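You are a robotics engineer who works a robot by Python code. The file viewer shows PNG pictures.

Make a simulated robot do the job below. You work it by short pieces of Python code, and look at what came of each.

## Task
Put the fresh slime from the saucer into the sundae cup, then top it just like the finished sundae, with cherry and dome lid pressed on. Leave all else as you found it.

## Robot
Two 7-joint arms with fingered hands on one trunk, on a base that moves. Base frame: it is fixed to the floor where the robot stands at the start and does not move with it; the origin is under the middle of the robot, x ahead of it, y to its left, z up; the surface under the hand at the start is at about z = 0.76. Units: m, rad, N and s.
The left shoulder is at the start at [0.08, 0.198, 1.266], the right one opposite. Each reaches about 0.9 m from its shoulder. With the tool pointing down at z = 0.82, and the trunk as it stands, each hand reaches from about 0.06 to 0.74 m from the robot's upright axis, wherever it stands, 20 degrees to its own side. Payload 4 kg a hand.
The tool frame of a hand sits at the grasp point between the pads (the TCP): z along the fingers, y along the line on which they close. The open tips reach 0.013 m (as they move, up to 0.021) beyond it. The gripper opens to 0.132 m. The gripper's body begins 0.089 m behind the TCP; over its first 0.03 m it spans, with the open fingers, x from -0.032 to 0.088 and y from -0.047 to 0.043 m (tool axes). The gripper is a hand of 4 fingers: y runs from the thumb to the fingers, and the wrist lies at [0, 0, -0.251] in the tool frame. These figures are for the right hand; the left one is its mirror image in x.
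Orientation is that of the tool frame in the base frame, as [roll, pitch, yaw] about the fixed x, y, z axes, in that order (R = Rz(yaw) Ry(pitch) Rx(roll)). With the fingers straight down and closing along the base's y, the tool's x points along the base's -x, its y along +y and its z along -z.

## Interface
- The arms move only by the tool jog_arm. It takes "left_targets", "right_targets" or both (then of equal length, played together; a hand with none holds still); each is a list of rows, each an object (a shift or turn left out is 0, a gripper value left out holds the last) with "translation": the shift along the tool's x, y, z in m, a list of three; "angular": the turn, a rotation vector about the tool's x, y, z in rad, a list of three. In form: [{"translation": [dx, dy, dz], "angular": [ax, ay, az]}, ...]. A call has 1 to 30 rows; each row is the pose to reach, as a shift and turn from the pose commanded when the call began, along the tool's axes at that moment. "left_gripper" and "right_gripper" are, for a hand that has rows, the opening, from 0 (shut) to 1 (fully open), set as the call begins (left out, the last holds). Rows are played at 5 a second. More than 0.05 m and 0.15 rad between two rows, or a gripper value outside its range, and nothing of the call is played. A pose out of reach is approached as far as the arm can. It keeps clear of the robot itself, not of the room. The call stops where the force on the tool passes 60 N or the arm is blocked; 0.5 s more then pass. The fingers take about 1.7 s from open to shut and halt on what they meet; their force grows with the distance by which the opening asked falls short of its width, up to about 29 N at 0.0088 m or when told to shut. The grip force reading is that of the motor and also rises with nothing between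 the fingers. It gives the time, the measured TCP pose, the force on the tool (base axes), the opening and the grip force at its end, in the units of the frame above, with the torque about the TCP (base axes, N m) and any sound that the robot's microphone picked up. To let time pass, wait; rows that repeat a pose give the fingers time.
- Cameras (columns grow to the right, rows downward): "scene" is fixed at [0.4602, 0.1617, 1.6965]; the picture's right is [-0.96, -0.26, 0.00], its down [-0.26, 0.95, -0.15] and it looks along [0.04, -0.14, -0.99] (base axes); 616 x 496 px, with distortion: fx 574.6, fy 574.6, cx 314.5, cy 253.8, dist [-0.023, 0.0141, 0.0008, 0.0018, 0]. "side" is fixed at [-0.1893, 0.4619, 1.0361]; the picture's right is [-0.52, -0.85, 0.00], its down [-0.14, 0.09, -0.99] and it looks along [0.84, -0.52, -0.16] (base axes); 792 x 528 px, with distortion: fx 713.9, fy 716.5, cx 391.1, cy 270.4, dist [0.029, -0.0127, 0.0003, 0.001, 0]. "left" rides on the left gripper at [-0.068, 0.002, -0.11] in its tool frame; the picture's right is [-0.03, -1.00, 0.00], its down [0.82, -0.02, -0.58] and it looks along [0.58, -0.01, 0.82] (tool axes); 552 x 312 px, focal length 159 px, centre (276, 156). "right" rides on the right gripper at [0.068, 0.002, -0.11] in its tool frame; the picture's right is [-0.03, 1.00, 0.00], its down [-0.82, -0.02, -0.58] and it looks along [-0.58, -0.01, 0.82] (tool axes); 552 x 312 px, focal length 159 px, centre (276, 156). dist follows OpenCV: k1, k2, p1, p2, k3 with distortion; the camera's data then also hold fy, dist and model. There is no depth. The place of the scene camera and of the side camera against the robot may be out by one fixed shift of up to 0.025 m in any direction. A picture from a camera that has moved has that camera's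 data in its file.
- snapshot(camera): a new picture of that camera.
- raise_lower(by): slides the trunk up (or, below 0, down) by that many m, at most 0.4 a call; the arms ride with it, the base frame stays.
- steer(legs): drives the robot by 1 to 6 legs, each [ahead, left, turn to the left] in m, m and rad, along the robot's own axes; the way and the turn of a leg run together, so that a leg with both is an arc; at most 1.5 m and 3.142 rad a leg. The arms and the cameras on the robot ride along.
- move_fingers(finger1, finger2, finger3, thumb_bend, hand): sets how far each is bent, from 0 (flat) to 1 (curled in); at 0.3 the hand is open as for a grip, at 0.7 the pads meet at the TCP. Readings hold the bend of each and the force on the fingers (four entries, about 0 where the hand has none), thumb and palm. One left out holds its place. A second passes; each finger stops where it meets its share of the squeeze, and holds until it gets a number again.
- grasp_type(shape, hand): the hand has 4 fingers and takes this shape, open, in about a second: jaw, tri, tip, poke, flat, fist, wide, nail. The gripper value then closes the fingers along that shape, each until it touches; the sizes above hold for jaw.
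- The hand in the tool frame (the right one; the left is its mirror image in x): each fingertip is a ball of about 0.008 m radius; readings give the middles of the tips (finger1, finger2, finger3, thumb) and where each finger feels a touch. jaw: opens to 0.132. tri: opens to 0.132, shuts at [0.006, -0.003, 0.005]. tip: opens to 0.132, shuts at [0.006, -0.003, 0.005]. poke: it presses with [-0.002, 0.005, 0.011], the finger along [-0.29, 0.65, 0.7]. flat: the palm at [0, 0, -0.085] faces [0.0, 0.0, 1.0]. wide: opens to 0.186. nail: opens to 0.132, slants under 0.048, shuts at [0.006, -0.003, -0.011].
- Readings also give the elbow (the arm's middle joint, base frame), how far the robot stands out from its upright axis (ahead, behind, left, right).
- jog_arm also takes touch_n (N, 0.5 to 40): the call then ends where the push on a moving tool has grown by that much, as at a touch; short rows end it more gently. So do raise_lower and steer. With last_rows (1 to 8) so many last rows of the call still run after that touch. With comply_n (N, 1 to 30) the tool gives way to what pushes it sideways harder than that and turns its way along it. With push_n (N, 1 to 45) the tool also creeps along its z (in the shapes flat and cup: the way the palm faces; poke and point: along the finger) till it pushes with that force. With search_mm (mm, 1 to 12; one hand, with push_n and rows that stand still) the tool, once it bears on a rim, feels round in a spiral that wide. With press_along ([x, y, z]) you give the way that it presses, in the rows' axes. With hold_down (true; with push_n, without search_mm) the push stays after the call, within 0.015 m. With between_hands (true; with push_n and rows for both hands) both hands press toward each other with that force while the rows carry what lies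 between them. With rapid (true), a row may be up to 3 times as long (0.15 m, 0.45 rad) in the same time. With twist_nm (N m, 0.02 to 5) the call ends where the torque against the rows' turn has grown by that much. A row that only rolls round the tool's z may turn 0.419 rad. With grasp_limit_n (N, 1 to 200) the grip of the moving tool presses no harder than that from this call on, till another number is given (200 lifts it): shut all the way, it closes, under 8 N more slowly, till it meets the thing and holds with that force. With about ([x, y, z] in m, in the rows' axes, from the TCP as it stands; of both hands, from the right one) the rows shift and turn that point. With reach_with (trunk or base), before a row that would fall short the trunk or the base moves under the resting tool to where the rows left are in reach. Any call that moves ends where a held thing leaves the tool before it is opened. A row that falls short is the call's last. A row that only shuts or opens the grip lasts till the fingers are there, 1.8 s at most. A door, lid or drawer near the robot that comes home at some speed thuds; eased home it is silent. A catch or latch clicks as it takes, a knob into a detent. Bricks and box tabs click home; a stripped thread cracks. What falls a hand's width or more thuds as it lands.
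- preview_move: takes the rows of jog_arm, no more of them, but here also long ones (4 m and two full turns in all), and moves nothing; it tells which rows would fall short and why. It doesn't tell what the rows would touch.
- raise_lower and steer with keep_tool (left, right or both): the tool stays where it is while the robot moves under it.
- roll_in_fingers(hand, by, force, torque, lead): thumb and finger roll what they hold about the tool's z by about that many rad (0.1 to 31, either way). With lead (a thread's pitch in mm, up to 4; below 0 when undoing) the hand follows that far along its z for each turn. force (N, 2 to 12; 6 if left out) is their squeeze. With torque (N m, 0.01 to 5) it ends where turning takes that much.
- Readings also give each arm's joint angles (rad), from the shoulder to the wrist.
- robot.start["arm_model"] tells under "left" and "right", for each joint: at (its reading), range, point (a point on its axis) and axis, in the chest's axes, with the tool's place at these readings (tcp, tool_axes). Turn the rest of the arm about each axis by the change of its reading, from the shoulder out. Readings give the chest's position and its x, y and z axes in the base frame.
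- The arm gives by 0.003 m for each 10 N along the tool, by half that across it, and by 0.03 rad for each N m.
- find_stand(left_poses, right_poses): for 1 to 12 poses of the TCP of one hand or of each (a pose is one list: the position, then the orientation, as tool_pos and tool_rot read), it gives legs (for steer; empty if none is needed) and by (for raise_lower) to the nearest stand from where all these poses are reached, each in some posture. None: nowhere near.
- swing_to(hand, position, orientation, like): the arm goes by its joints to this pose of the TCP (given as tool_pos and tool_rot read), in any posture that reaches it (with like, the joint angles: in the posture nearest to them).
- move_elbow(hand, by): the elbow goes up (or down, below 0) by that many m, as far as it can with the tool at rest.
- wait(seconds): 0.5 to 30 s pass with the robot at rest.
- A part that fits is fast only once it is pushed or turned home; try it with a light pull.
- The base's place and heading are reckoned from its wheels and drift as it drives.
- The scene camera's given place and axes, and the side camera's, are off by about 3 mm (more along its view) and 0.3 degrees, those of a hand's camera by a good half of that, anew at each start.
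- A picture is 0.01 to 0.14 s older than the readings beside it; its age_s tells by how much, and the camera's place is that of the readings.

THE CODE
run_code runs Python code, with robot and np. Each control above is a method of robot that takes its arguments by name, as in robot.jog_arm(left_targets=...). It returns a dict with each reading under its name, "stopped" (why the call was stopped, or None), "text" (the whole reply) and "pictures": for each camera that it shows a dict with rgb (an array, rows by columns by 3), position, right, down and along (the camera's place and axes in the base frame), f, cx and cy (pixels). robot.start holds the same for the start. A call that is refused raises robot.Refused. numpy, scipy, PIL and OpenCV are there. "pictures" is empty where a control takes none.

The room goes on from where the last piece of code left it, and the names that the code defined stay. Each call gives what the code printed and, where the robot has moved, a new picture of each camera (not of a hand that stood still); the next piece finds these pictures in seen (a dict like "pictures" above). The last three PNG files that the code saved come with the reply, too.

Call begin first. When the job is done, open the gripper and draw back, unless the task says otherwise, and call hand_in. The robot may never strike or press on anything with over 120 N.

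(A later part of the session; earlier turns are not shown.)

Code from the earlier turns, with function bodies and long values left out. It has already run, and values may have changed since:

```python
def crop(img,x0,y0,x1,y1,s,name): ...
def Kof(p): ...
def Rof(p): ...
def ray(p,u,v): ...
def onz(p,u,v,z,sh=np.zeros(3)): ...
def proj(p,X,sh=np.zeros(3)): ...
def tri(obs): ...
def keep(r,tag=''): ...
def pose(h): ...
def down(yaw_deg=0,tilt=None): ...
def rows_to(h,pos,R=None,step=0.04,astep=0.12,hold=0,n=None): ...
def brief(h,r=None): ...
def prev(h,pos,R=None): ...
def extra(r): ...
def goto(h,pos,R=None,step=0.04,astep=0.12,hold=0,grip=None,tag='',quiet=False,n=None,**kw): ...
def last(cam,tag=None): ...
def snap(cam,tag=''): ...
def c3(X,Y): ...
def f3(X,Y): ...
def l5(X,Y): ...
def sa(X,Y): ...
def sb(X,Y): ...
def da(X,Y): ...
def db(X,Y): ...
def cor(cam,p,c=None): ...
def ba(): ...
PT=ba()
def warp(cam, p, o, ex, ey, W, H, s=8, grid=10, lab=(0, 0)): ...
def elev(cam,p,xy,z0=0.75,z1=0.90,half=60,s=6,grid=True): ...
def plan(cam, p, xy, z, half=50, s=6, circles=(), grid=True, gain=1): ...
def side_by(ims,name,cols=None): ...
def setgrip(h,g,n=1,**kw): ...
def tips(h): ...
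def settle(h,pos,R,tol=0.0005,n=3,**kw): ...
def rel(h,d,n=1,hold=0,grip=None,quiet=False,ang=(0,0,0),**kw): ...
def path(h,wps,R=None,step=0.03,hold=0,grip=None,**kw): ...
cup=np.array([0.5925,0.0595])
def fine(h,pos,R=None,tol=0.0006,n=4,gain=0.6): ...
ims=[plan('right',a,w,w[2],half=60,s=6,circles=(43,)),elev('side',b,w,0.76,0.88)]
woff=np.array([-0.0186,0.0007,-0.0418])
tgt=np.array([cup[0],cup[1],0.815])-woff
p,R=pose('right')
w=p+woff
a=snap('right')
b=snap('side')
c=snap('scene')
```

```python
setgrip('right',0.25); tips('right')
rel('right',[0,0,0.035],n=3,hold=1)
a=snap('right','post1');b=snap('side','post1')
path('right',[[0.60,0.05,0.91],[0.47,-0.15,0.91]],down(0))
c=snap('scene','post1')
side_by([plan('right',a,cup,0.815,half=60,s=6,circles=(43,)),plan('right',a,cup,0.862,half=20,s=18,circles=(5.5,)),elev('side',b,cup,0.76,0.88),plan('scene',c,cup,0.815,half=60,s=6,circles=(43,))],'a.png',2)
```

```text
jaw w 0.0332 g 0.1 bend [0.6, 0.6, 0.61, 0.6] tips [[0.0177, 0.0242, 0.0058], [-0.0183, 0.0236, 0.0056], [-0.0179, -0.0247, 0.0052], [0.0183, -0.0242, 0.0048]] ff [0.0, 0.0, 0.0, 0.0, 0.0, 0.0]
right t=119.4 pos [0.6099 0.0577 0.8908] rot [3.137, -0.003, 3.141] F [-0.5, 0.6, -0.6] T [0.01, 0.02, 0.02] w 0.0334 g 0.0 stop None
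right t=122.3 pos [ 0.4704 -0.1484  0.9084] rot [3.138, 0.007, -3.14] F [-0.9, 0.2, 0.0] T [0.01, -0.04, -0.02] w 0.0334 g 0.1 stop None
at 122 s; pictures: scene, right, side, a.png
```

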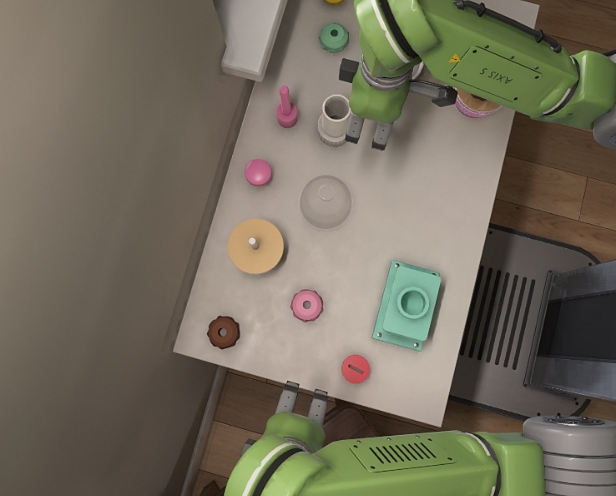

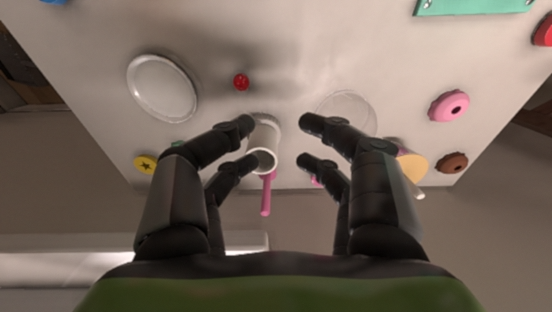

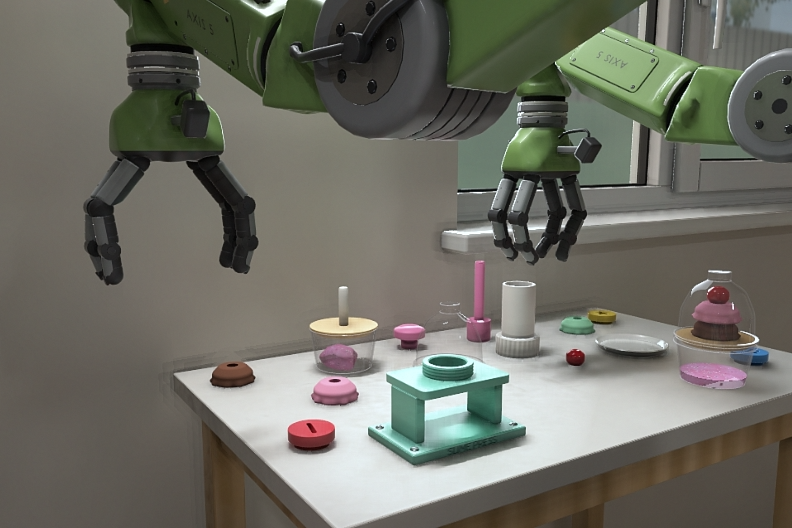

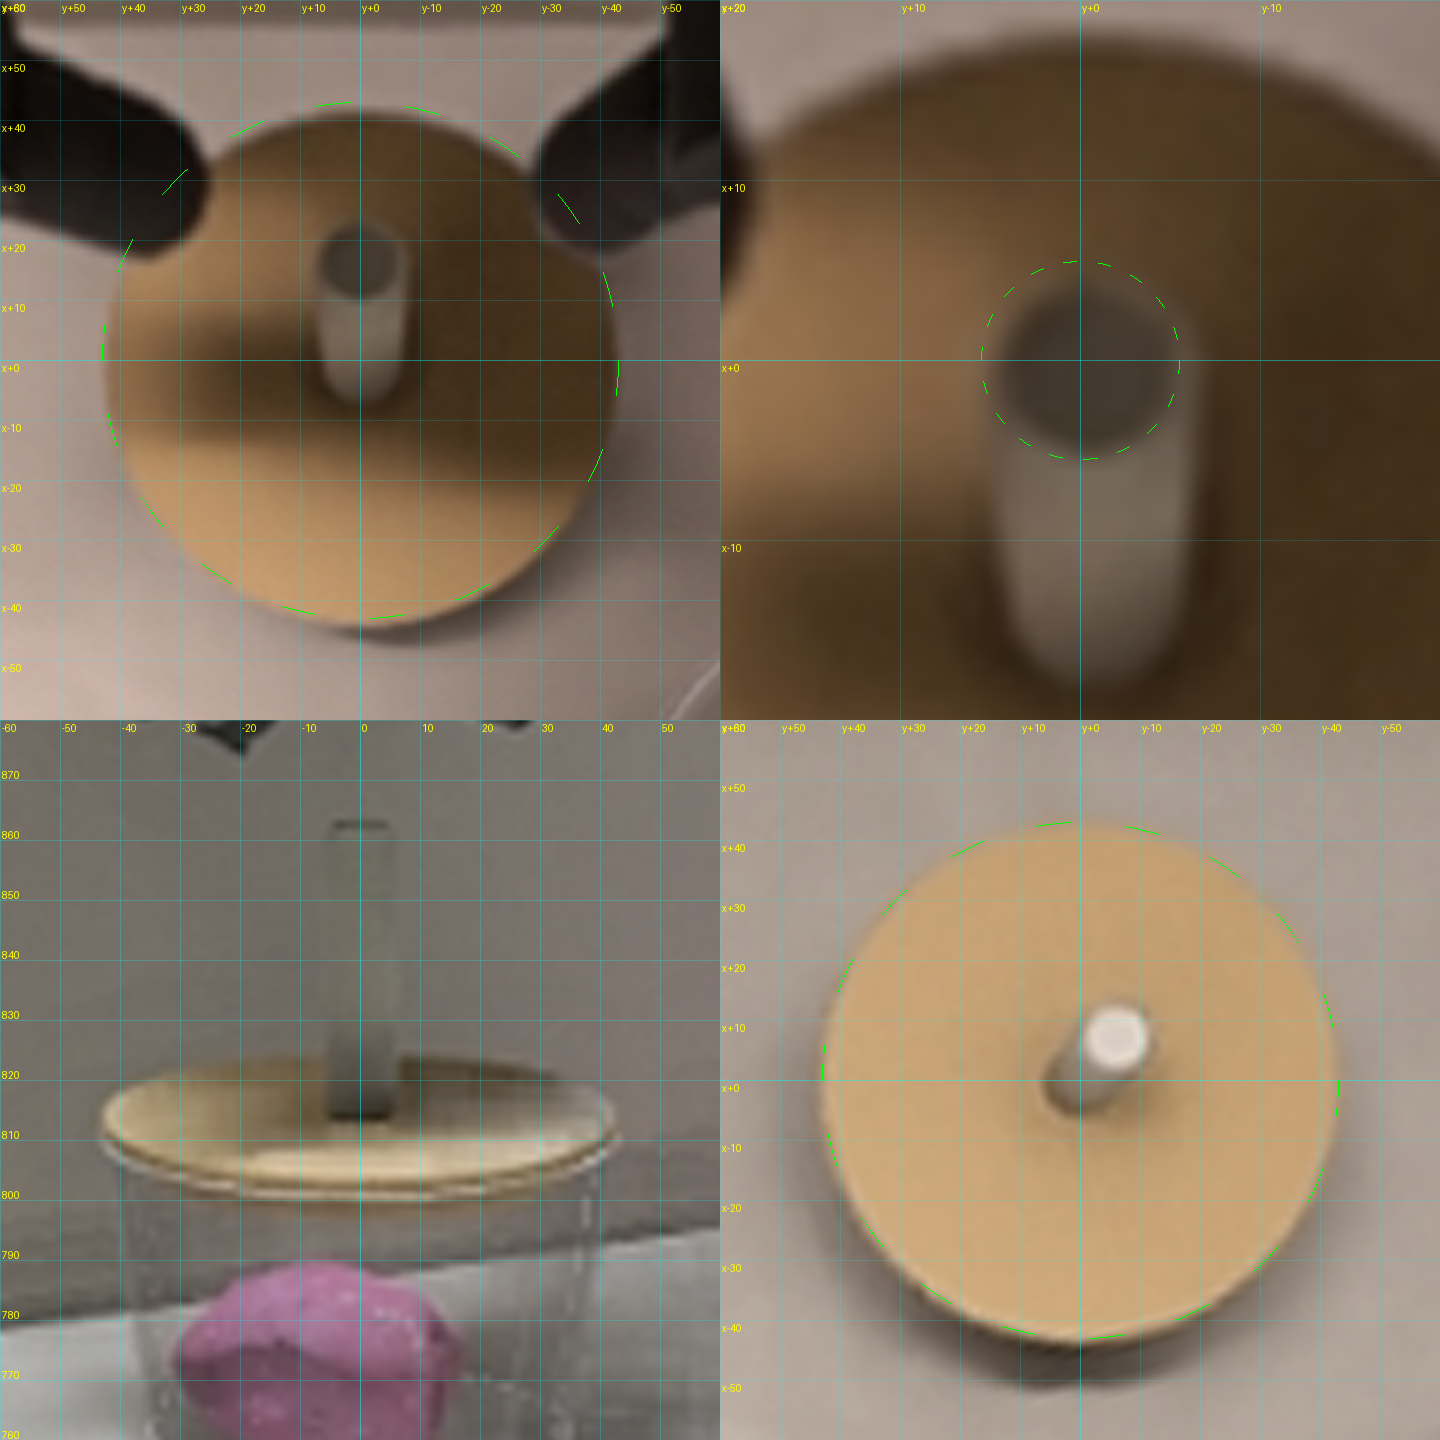

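```python
post=np.array([0.5922,0.0593]); br=PT['brown'][:2]
path('left',[[0.58,0.22,0.90],[br[0],br[1],0.86],[br[0],br[1],0.81]],down(180),grip=0.47,hold=1)
fine('left',[br[0],br[1],0.805],down(180)); tips('left')
a=snap('left');b=snap('side')
side_by([plan('left',a,br,0.780,half=40,s=9,circles=(6.5,)),plan('left',a,br,0.769,half=40,s=9,circles=(24,)),elev('side',b,br,0.75,0.87)],'a.png',2)
```

```text
left t=124.6 pos [0.609  0.1997 0.8096] rot [3.139, 0.002, -0.004] F [0.0, -0.6, 0.3] T [-0.01, -0.01, 0.0] w 0.0619 g 0.1 stop None
left t=126.8 pos [0.6093 0.1994 0.8052] rot [-3.139, 0.006, 0.002] F [0.1, -0.4, -0.9] T [0.02, -0.01, 0.03] w 0.0619 g 0.1 stop None
  jaw w 0.0619 g 0.1 bend [0.51, 0.51, 0.51, 0.51] tips [[-0.0182, 0.0395, 0.0045], [0.0182, 0.0391, 0.0044], [0.0188, -0.0392, 0.0057], [-0.0178, -0.0387, 0.005]] ff [0.0, 0.0, 0.0, 0.0, 0.0, 0.0]
at 127 s; pictures: scene, left, side, a.png
```

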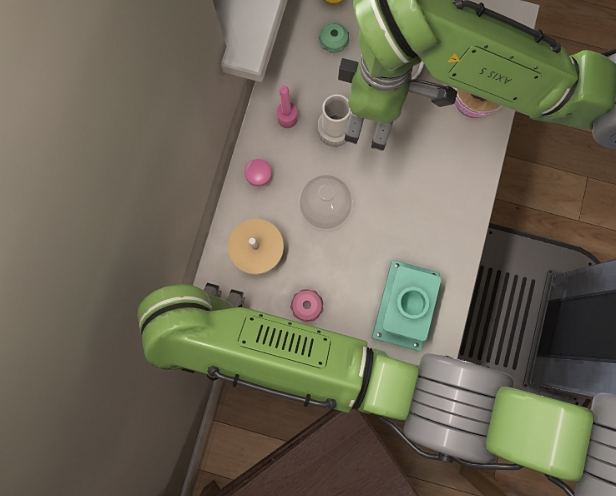

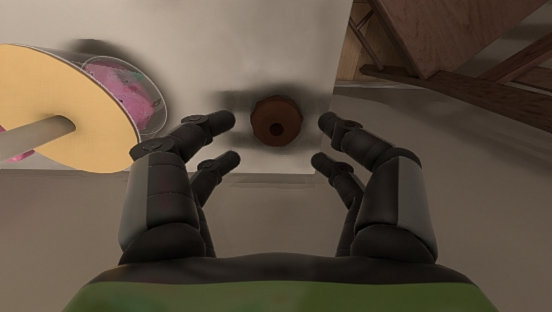

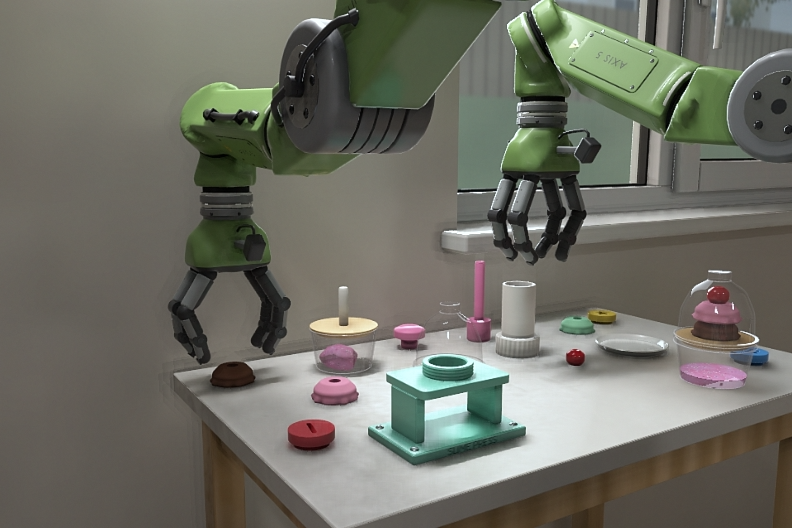

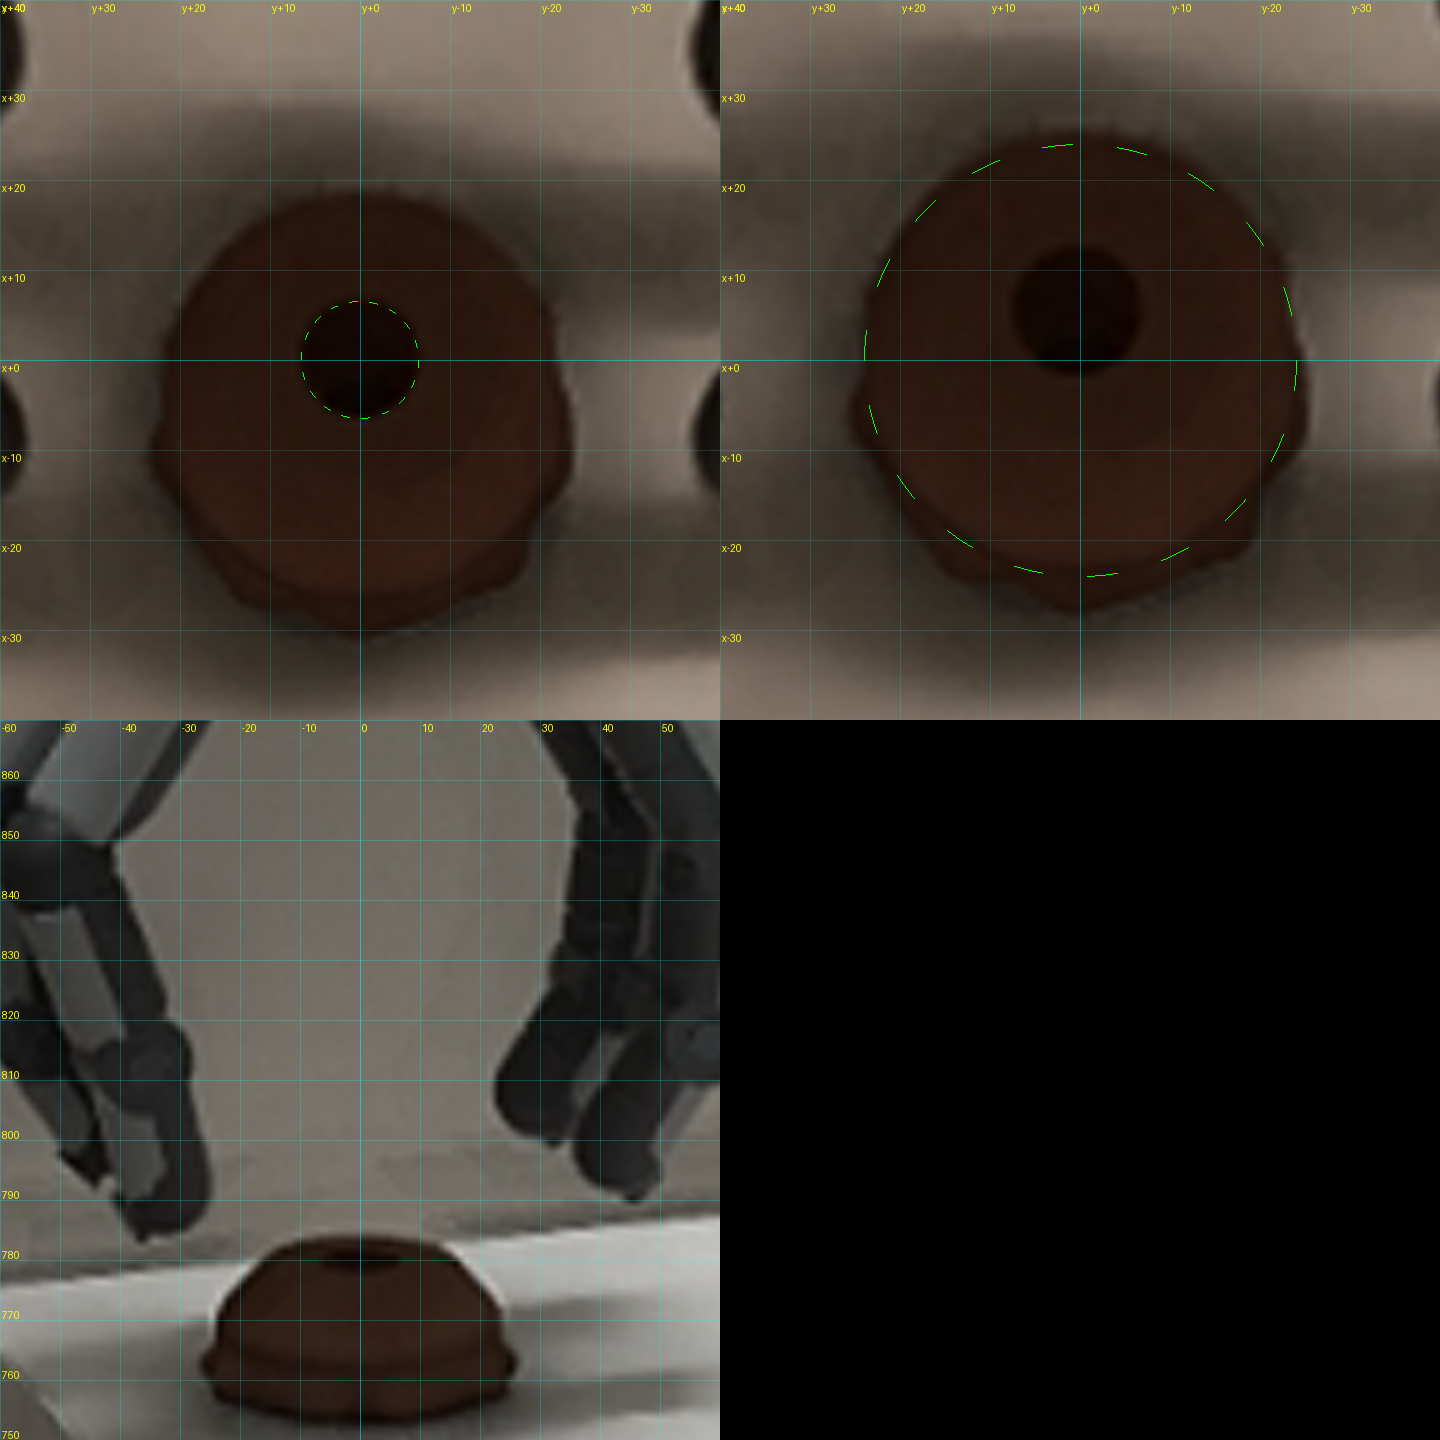

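```python
setgrip('left',0.39)
rel('left',[0.0006,0.0008,-0.024],n=4,touch_n=3); 
rel('left',[0,0,-0.008],n=6,touch_n=2.5); tips('left')
rel('left',[0,0,0.0008],hold=1)
setgrip('left',0.33,grasp_limit_n=10); tips('left')
rel('left',[0,0,0],grip=0.1,hold=6,grasp_limit_n=10); tips('left')
a=snap('left');b=snap('side')
side_by([plan('left',a,br,0.780,half=40,s=9,circles=(6.5,)),elev('side',b,br,0.75,0.87)],'a.png',2)
```

```text
left t=129.1 pos [0.6111 0.2008 0.7806] rot [-3.141, 0.006, 0.0] F [0.3, 0.6, 0.2] T [0.02, 0.05, 0.01] w 0.0515 g 0.0 stop None
left t=130.9 pos [0.6115 0.2019 0.7749] rot [-3.141, 0.004, 0.0] F [-0.2, 0.1, 0.7] T [-0.03, -0.01, -0.03] w 0.0515 g 0.0 stop stopped in row 6 (left hand): the force on the tool changed by as much as was asked; the commanded pose now lies on the row's line, as far along as the tool got
  jaw w 0.0515 g 0.0 bend [0.55, 0.55, 0.54, 0.54] tips [[-0.0175, 0.0337, 0.0057], [0.0182, 0.0345, 0.0048], [0.018, -0.0335, 0.0044], [-0.0174, -0.0338, 0.0052]] ff [0.0, 0.4, 0.0, 0.0, 0.0, 0.1]
left t=131.4 pos [0.6108 0.2008 0.775 ] rot [-3.139, 0.004, 0.0] F [-0.2, -0.1, -0.1] T [-0.04, 0.0, -0.01] w 0.0515 g 0.1 stop None
  jaw w 0.0438 g 0.1 bend [0.57, 0.57, 0.57, 0.57] tips [[-0.0187, 0.0286, 0.0058], [0.0178, 0.0288, 0.0048], [0.0177, -0.0285, 0.0057], [-0.0183, -0.029, 0.0044]] ff [0.0, 0.0, 0.1, 0.0, 0.0, 0.0]
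left t=134.6 pos [0.6109 0.2012 0.7744] rot [-3.139, 0.004, 0.0] F [0.1, -0.2, -0.8] T [0.0, -0.02, 0.0] w 0.0326 g 9.9 stop None
  jaw w 0.0326 g 9.9 bend [0.61, 0.61, 0.61, 0.6] tips [[-0.0178, 0.0234, 0.0054], [0.0176, 0.0234, 0.0045], [0.0179, -0.023, 0.0047], [-0.0192, -0.0234, 0.0051]] ff [9.2, 8.2, 8.6, 0.1, 8.1, 0.1]
at 135 s; pictures: scene, left, side, a.png
```

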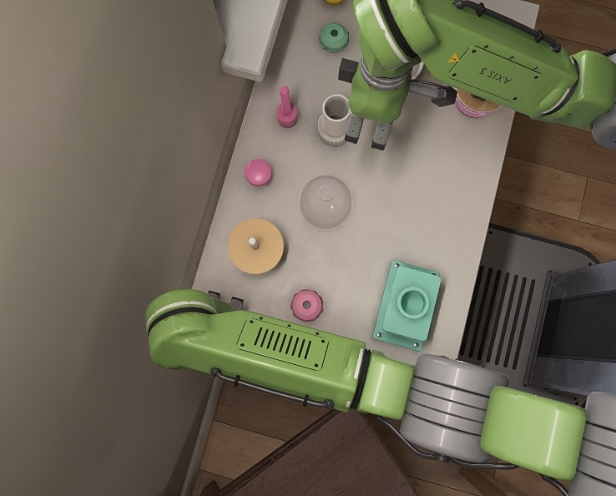

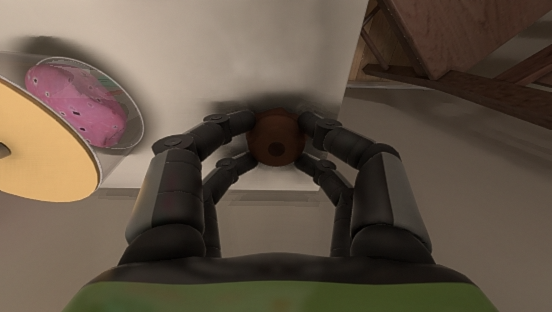

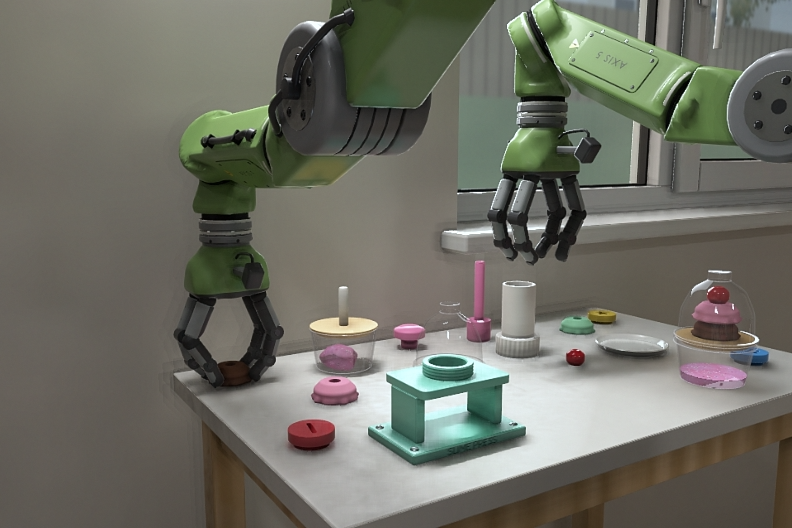

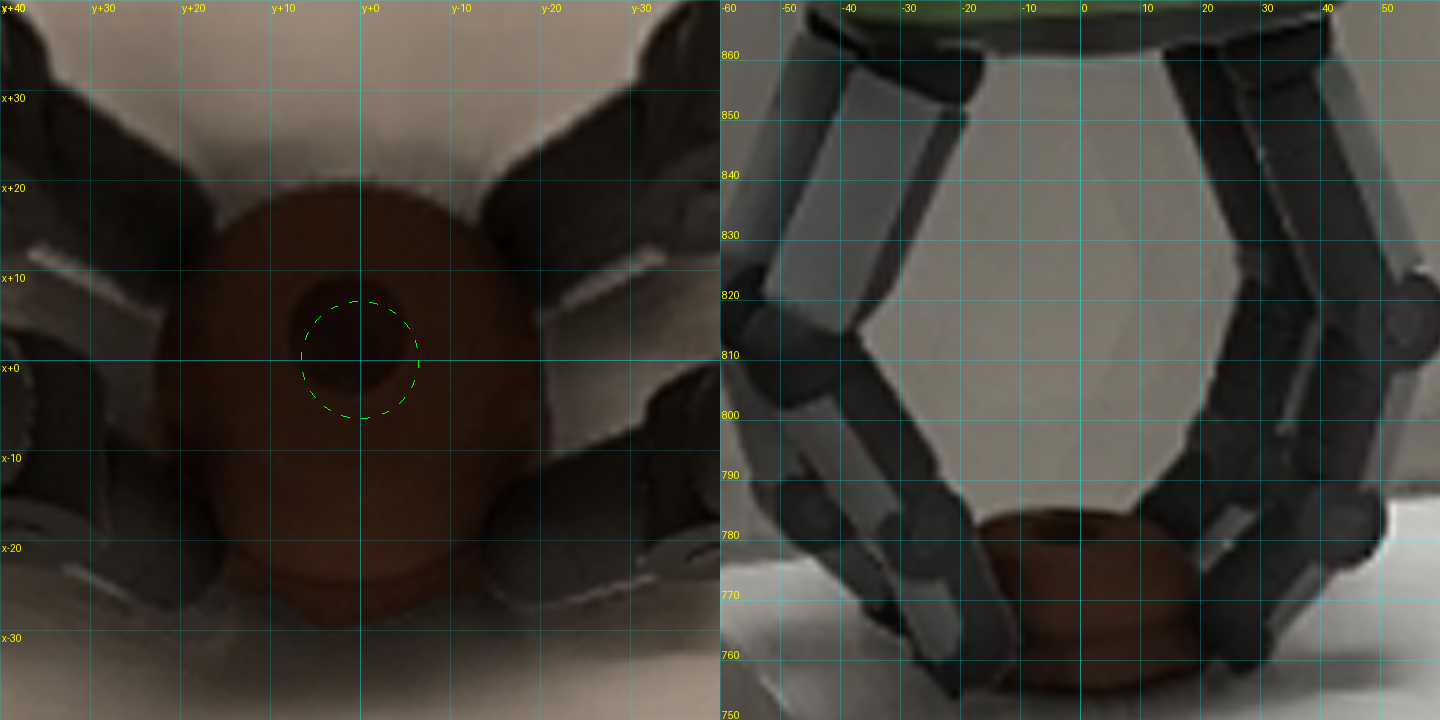

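```python
rel('left',[0,0,0.02],n=3); tips('left')
path('left',[[0.611,0.201,0.89],[post[0]+0.03,post[1]+0.02,0.89],[post[0]+0.03,post[1],0.885]],down(180),hold=1)
fine('left',[post[0]+0.03,post[1],0.885],down(180)); tips('left')
a=snap('left','bh');b=snap('side','bh')
p,R=pose('left')
def bright(p,g=2.0):
    q=dict(p); q['rgb']=np.clip(255*(p['rgb']/255.)**(1/g),0,255).astype(np.uint8); return q
side_by([plan('left',bright(a),p,p[2]+0.006,half=30,s=12,circles=(6.5,)),plan('left',bright(a),post,0.862,half=30,s=12,circles=(5.6,)),elev('side',bright(b),p,0.82,0.92,half=45,s=8),plan('left',bright(a),post,0.815,half=60,s=6,circles=(43,))],'a.png',2)
```

```text
left t=135.6 pos [0.6095 0.2021 0.7948] rot [-3.141, 0.004, 0.0] F [-0.4, -0.3, -0.7] T [-0.01, 0.04, 0.0] w 0.0326 g 10.1 stop None
  jaw w 0.0326 g 10.1 bend [0.61, 0.61, 0.61, 0.6] tips [[-0.0178, 0.0234, 0.0054], [0.0176, 0.0234, 0.0045], [0.0179, -0.023, 0.0047], [-0.0192, -0.0234, 0.0051]] ff [9.2, 8.2, 8.7, 0.1, 8.1, 0.1]
left t=138.1 pos [0.624  0.0567 0.8837] rot [-3.137, 0.006, 0.0] F [0.1, -0.7, 0.0] T [-0.04, 0.03, 0.01] w 0.0326 g 9.5 stop None
left t=141.4 pos [0.6226 0.0595 0.8849] rot [3.14, -0.004, 0.001] F [0.9, 1.2, 0.5] T [0.01, -0.05, 0.03] w 0.0323 g 9.8 stop None
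  jaw w 0.0323 g 9.8 bend [0.61, 0.61, 0.61, 0.6] tips [[-0.018, 0.0229, 0.0047], [0.018, 0.0224, 0.0051], [0.0179, -0.023, 0.0047], [-0.0188, -0.0226, 0.005]] ff [9.1, 8.2, 9.3, 0.0, 8.5, 0.1]
at 141 s; pictures: scene, left, side, a.png
```

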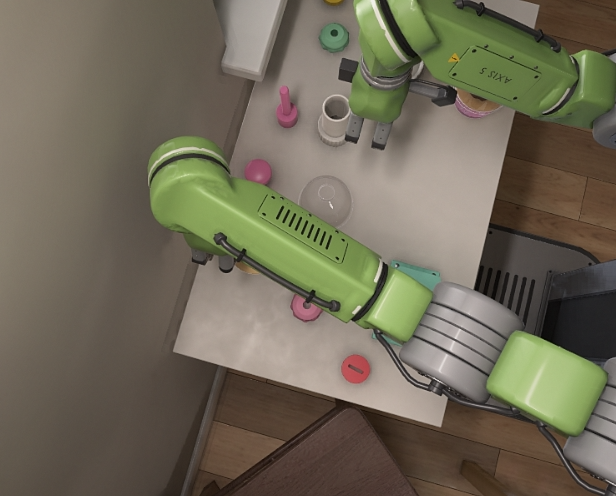

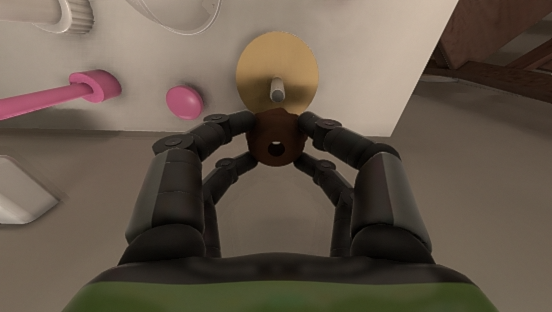

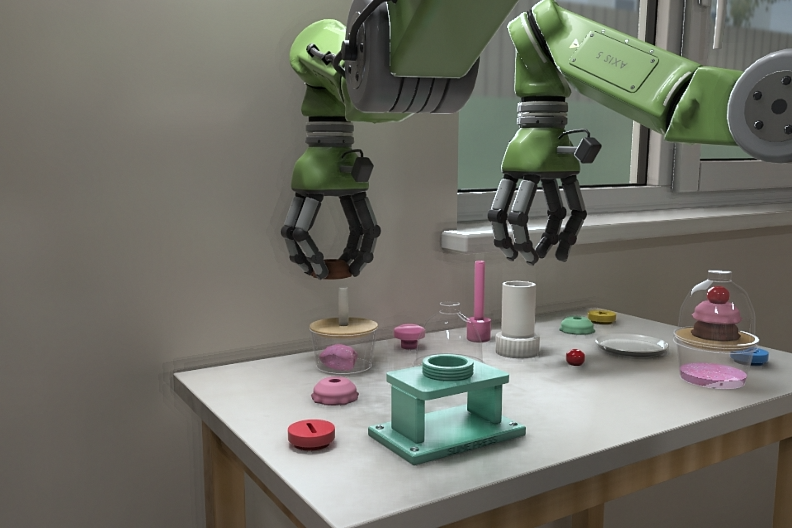

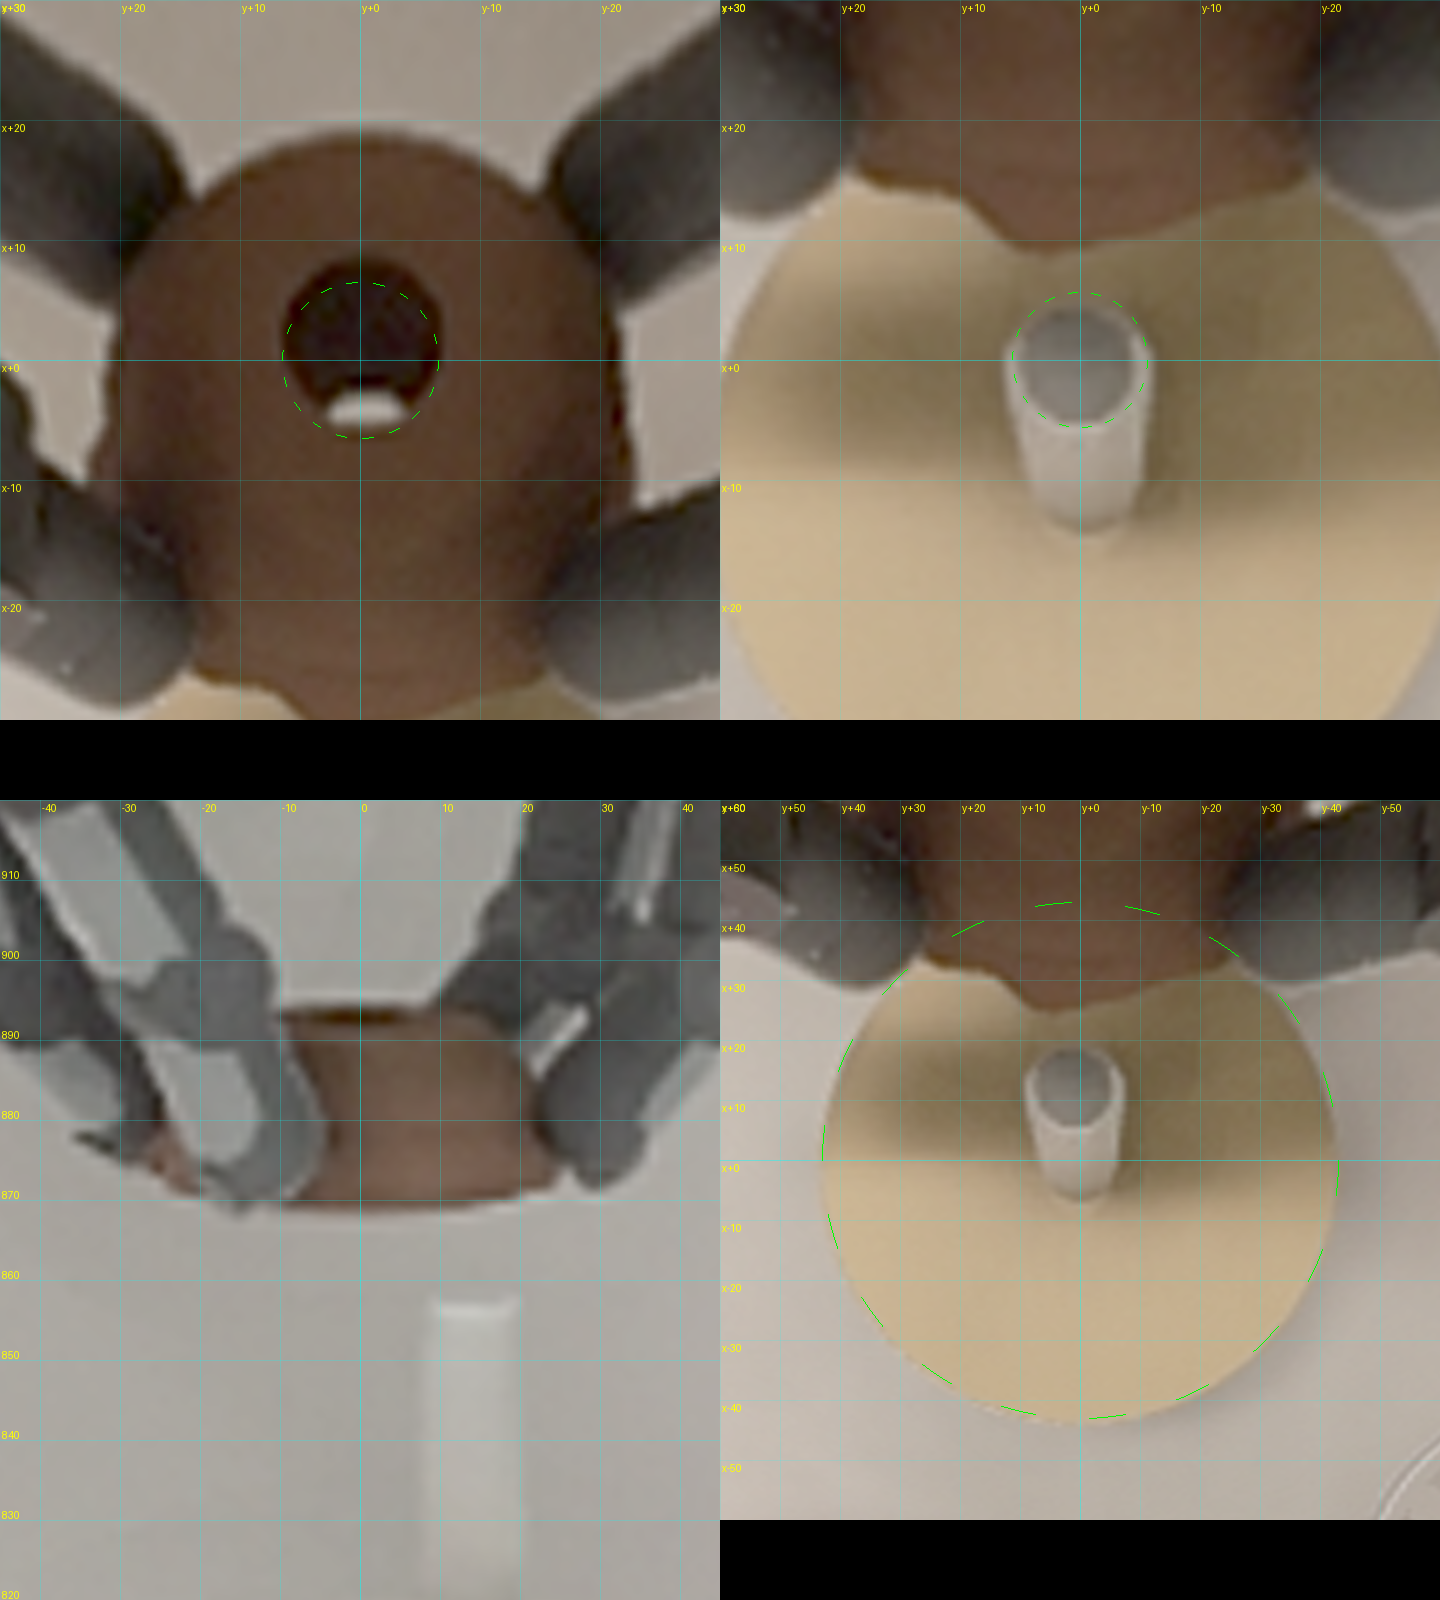

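```python
post=np.array([0.5919,0.0595])
rel('left',[post[0]-p[0],post[1]-p[1],-0.003],n=3,hold=1)
fine('left',[post[0],post[1],0.878],down(180),tol=0.0005)
a=snap('left');b=snap('side')
i1=elev('side',bright(b),post,0.81,0.91,half=45,s=8)
p,R=pose('left')
if np.abs(p[:2]-post).max()<0.0012:
    rel('left',[0,0,-0.014],n=10,touch_n=2.5); tips('left')
a=snap('left');b=snap('side'); p,R=pose('left')
side_by([i1,elev('side',bright(b),post,0.81,0.91,half=45,s=8),plan('left',bright(a),p,p[2]+0.008,half=30,s=12,circles=(6.5,))],'a.png',3)
```

```text
left t=142.7 pos [0.5902 0.0575 0.8827] rot [3.14, -0.004, 0.001] F [-0.8, 0.3, 0.0] T [0.01, -0.01, -0.02] w 0.0323 g 9.9 stop None
left t=146.3 pos [0.592  0.0592 0.8777] rot [-3.138, 0.005, 0.001] F [0.3, -0.1, -0.1] T [-0.01, 0.01, -0.01] w 0.0324 g 9.6 stop None
left t=148.8 pos [0.592  0.0599 0.8637] rot [-3.138, 0.005, 0.001] F [-0.3, 0.4, -0.4] T [0.0, 0.03, 0.0] w 0.0324 g 9.8 stop None
  jaw w 0.0324 g 9.8 bend [0.61, 0.61, 0.61, 0.6] tips [[-0.0179, 0.0231, 0.0036], [0.018, 0.0224, 0.0051], [0.0179, -0.023, 0.0047], [-0.0188, -0.0226, 0.005]] ff [9.7, 8.7, 9.8, 0.0, 9.1, 0.0]
at 149 s; pictures: scene, left, side
```

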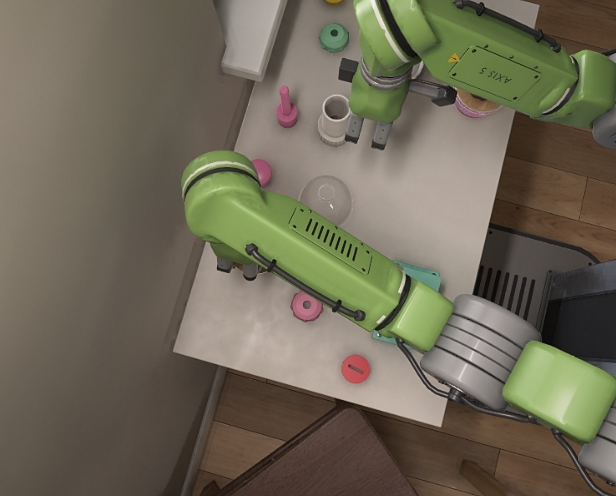

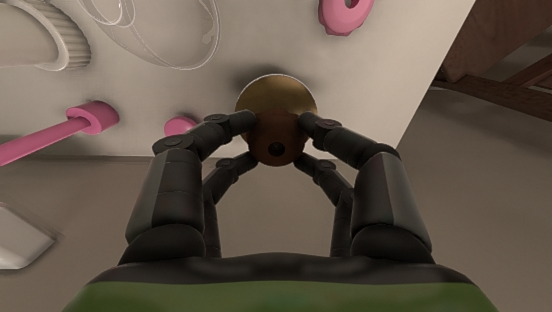

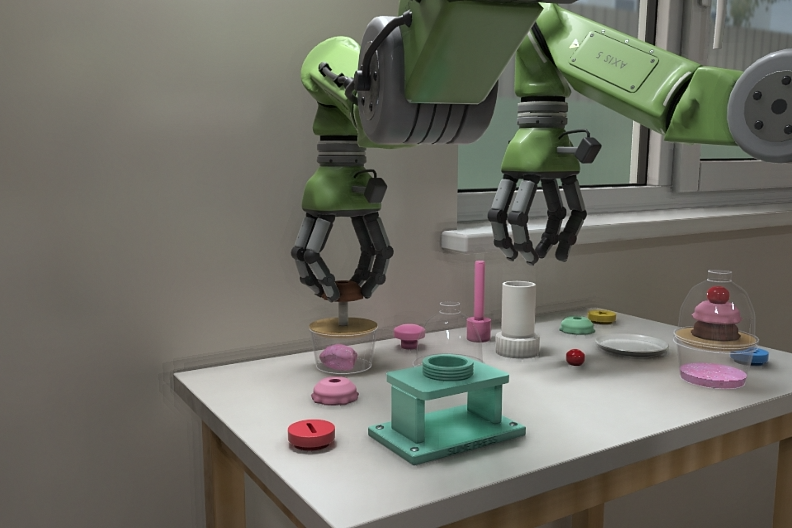

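```python
r=rel('left',[0,0,-0.0325],n=13,touch_n=2.5); tips('left')
p,R=pose('left')
if p[2]<0.834:
    setgrip('left',0.40); tips('left')
    rel('left',[0,0,0.06],n=4,hold=1)
a=snap('left','b_on');b=snap('side','b_on')
side_by([elev('side',bright(b),post,0.78,0.88,half=50,s=7),plan('left',bright(a),post,0.862,half=35,s=10,circles=(5.6,))],'a.png',2)
```

```text
left t=151.9 pos [0.5909 0.0591 0.8311] rot [-3.138, 0.005, 0.001] F [0.1, -0.1, -0.1] T [0.01, 0.02, -0.02] w 0.0324 g 9.8 stop None
  jaw w 0.0324 g 9.8 bend [0.61, 0.61, 0.61, 0.6] tips [[-0.0179, 0.0231, 0.0036], [0.018, 0.0224, 0.0051], [0.0179, -0.023, 0.0047], [-0.0188, -0.0226, 0.005]] ff [9.7, 8.8, 9.8, 0.0, 9.1, 0.0]
  jaw w 0.0527 g 0.1 bend [0.55, 0.54, 0.55, 0.54] tips [[-0.0173, 0.0329, 0.0051], [0.0189, 0.0344, 0.0052], [0.018, -0.0339, 0.0051], [-0.0193, -0.0348, 0.0054]] ff [0.0, 0.1, 0.1, 0.0, 0.0, 0.0]
left t=154.3 pos [0.5907 0.0588 0.8916] rot [-3.138, 0.003, 0.001] F [-0.6, 0.6, 0.4] T [-0.03, 0.01, -0.02] w 0.053 g 0.1 stop None
at 154 s; pictures: scene, left, side, a.png
```

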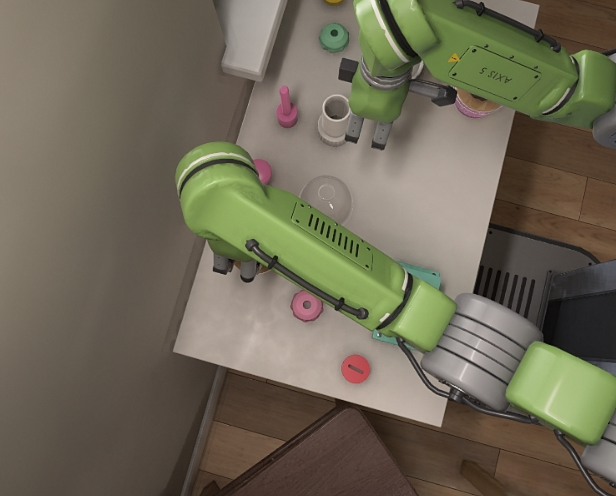

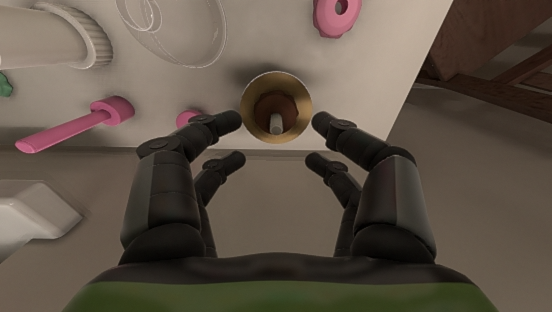

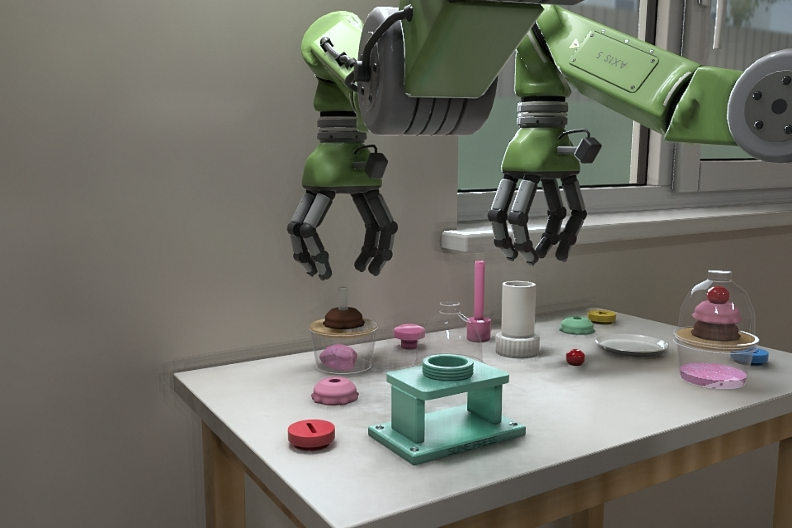

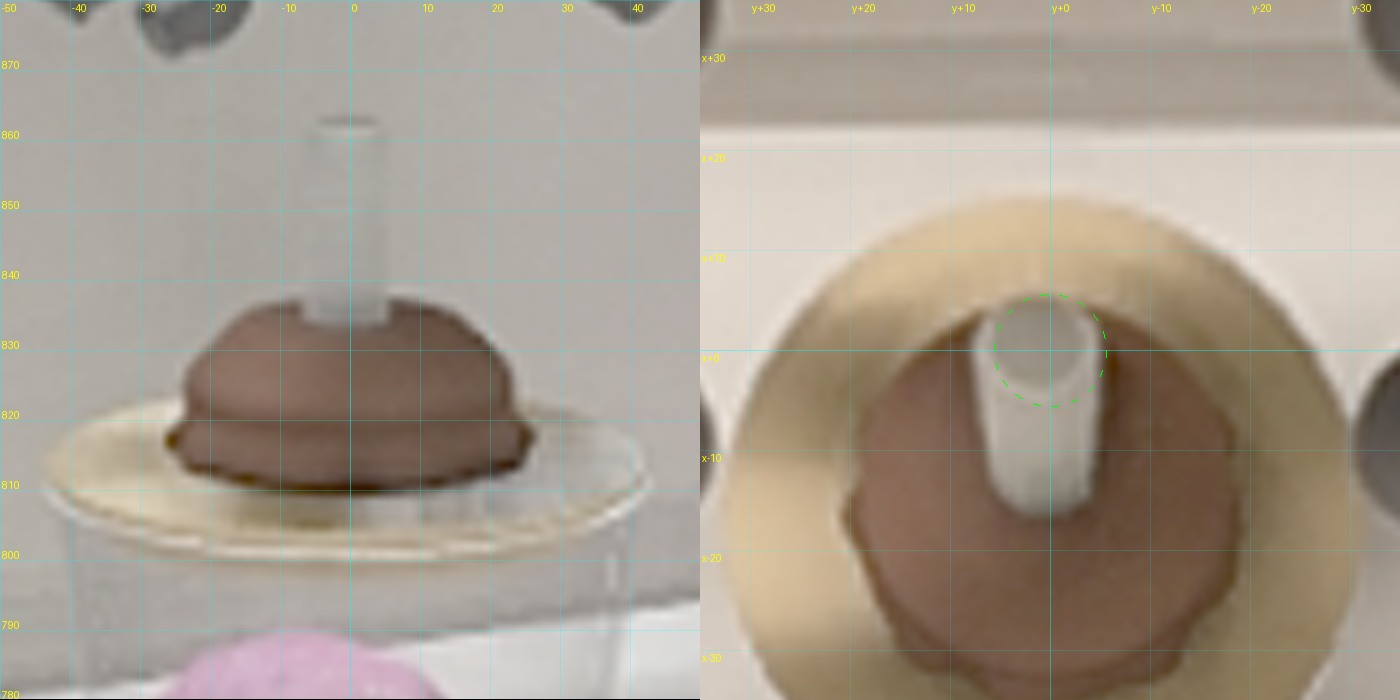

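```python
pk=PT['pink'][:2]
path('left',[[0.56,0.08,0.90],[pk[0],pk[1],0.89],[pk[0],pk[1],0.81]],down(180),hold=1)
fine('left',[pk[0],pk[1],0.803],down(180)); tips('left')
a=snap('left');b=snap('side')
side_by([plan('left',a,pk,0.780,half=40,s=8,circles=(6.5,)),elev('side',b,pk,0.75,0.85)],'a.png',2)
```

```text
left t=156.4 pos [0.4938 0.125  0.8109] rot [-3.141, -0.001, -0.001] F [0.3, 0.4, 0.5] T [0.03, 0.01, 0.0] w 0.053 g 0.0 stop None
left t=158.3 pos [0.4955 0.1234 0.8025] rot [-3.141, -0.002, -0.001] F [-0.2, 0.9, -0.8] T [-0.01, -0.02, 0.01] w 0.053 g 0.0 stop None
  jaw w 0.053 g 0.0 bend [0.54, 0.54, 0.54, 0.54] tips [[-0.0184, 0.0336, 0.005], [0.0189, 0.0344, 0.0052], [0.018, -0.0339, 0.0051], [-0.0193, -0.0348, 0.0054]] ff [0.1, 0.0, 0.0, 0.0, 0.0, 0.0]
at 158 s; pictures: scene, left, side, a.png
```

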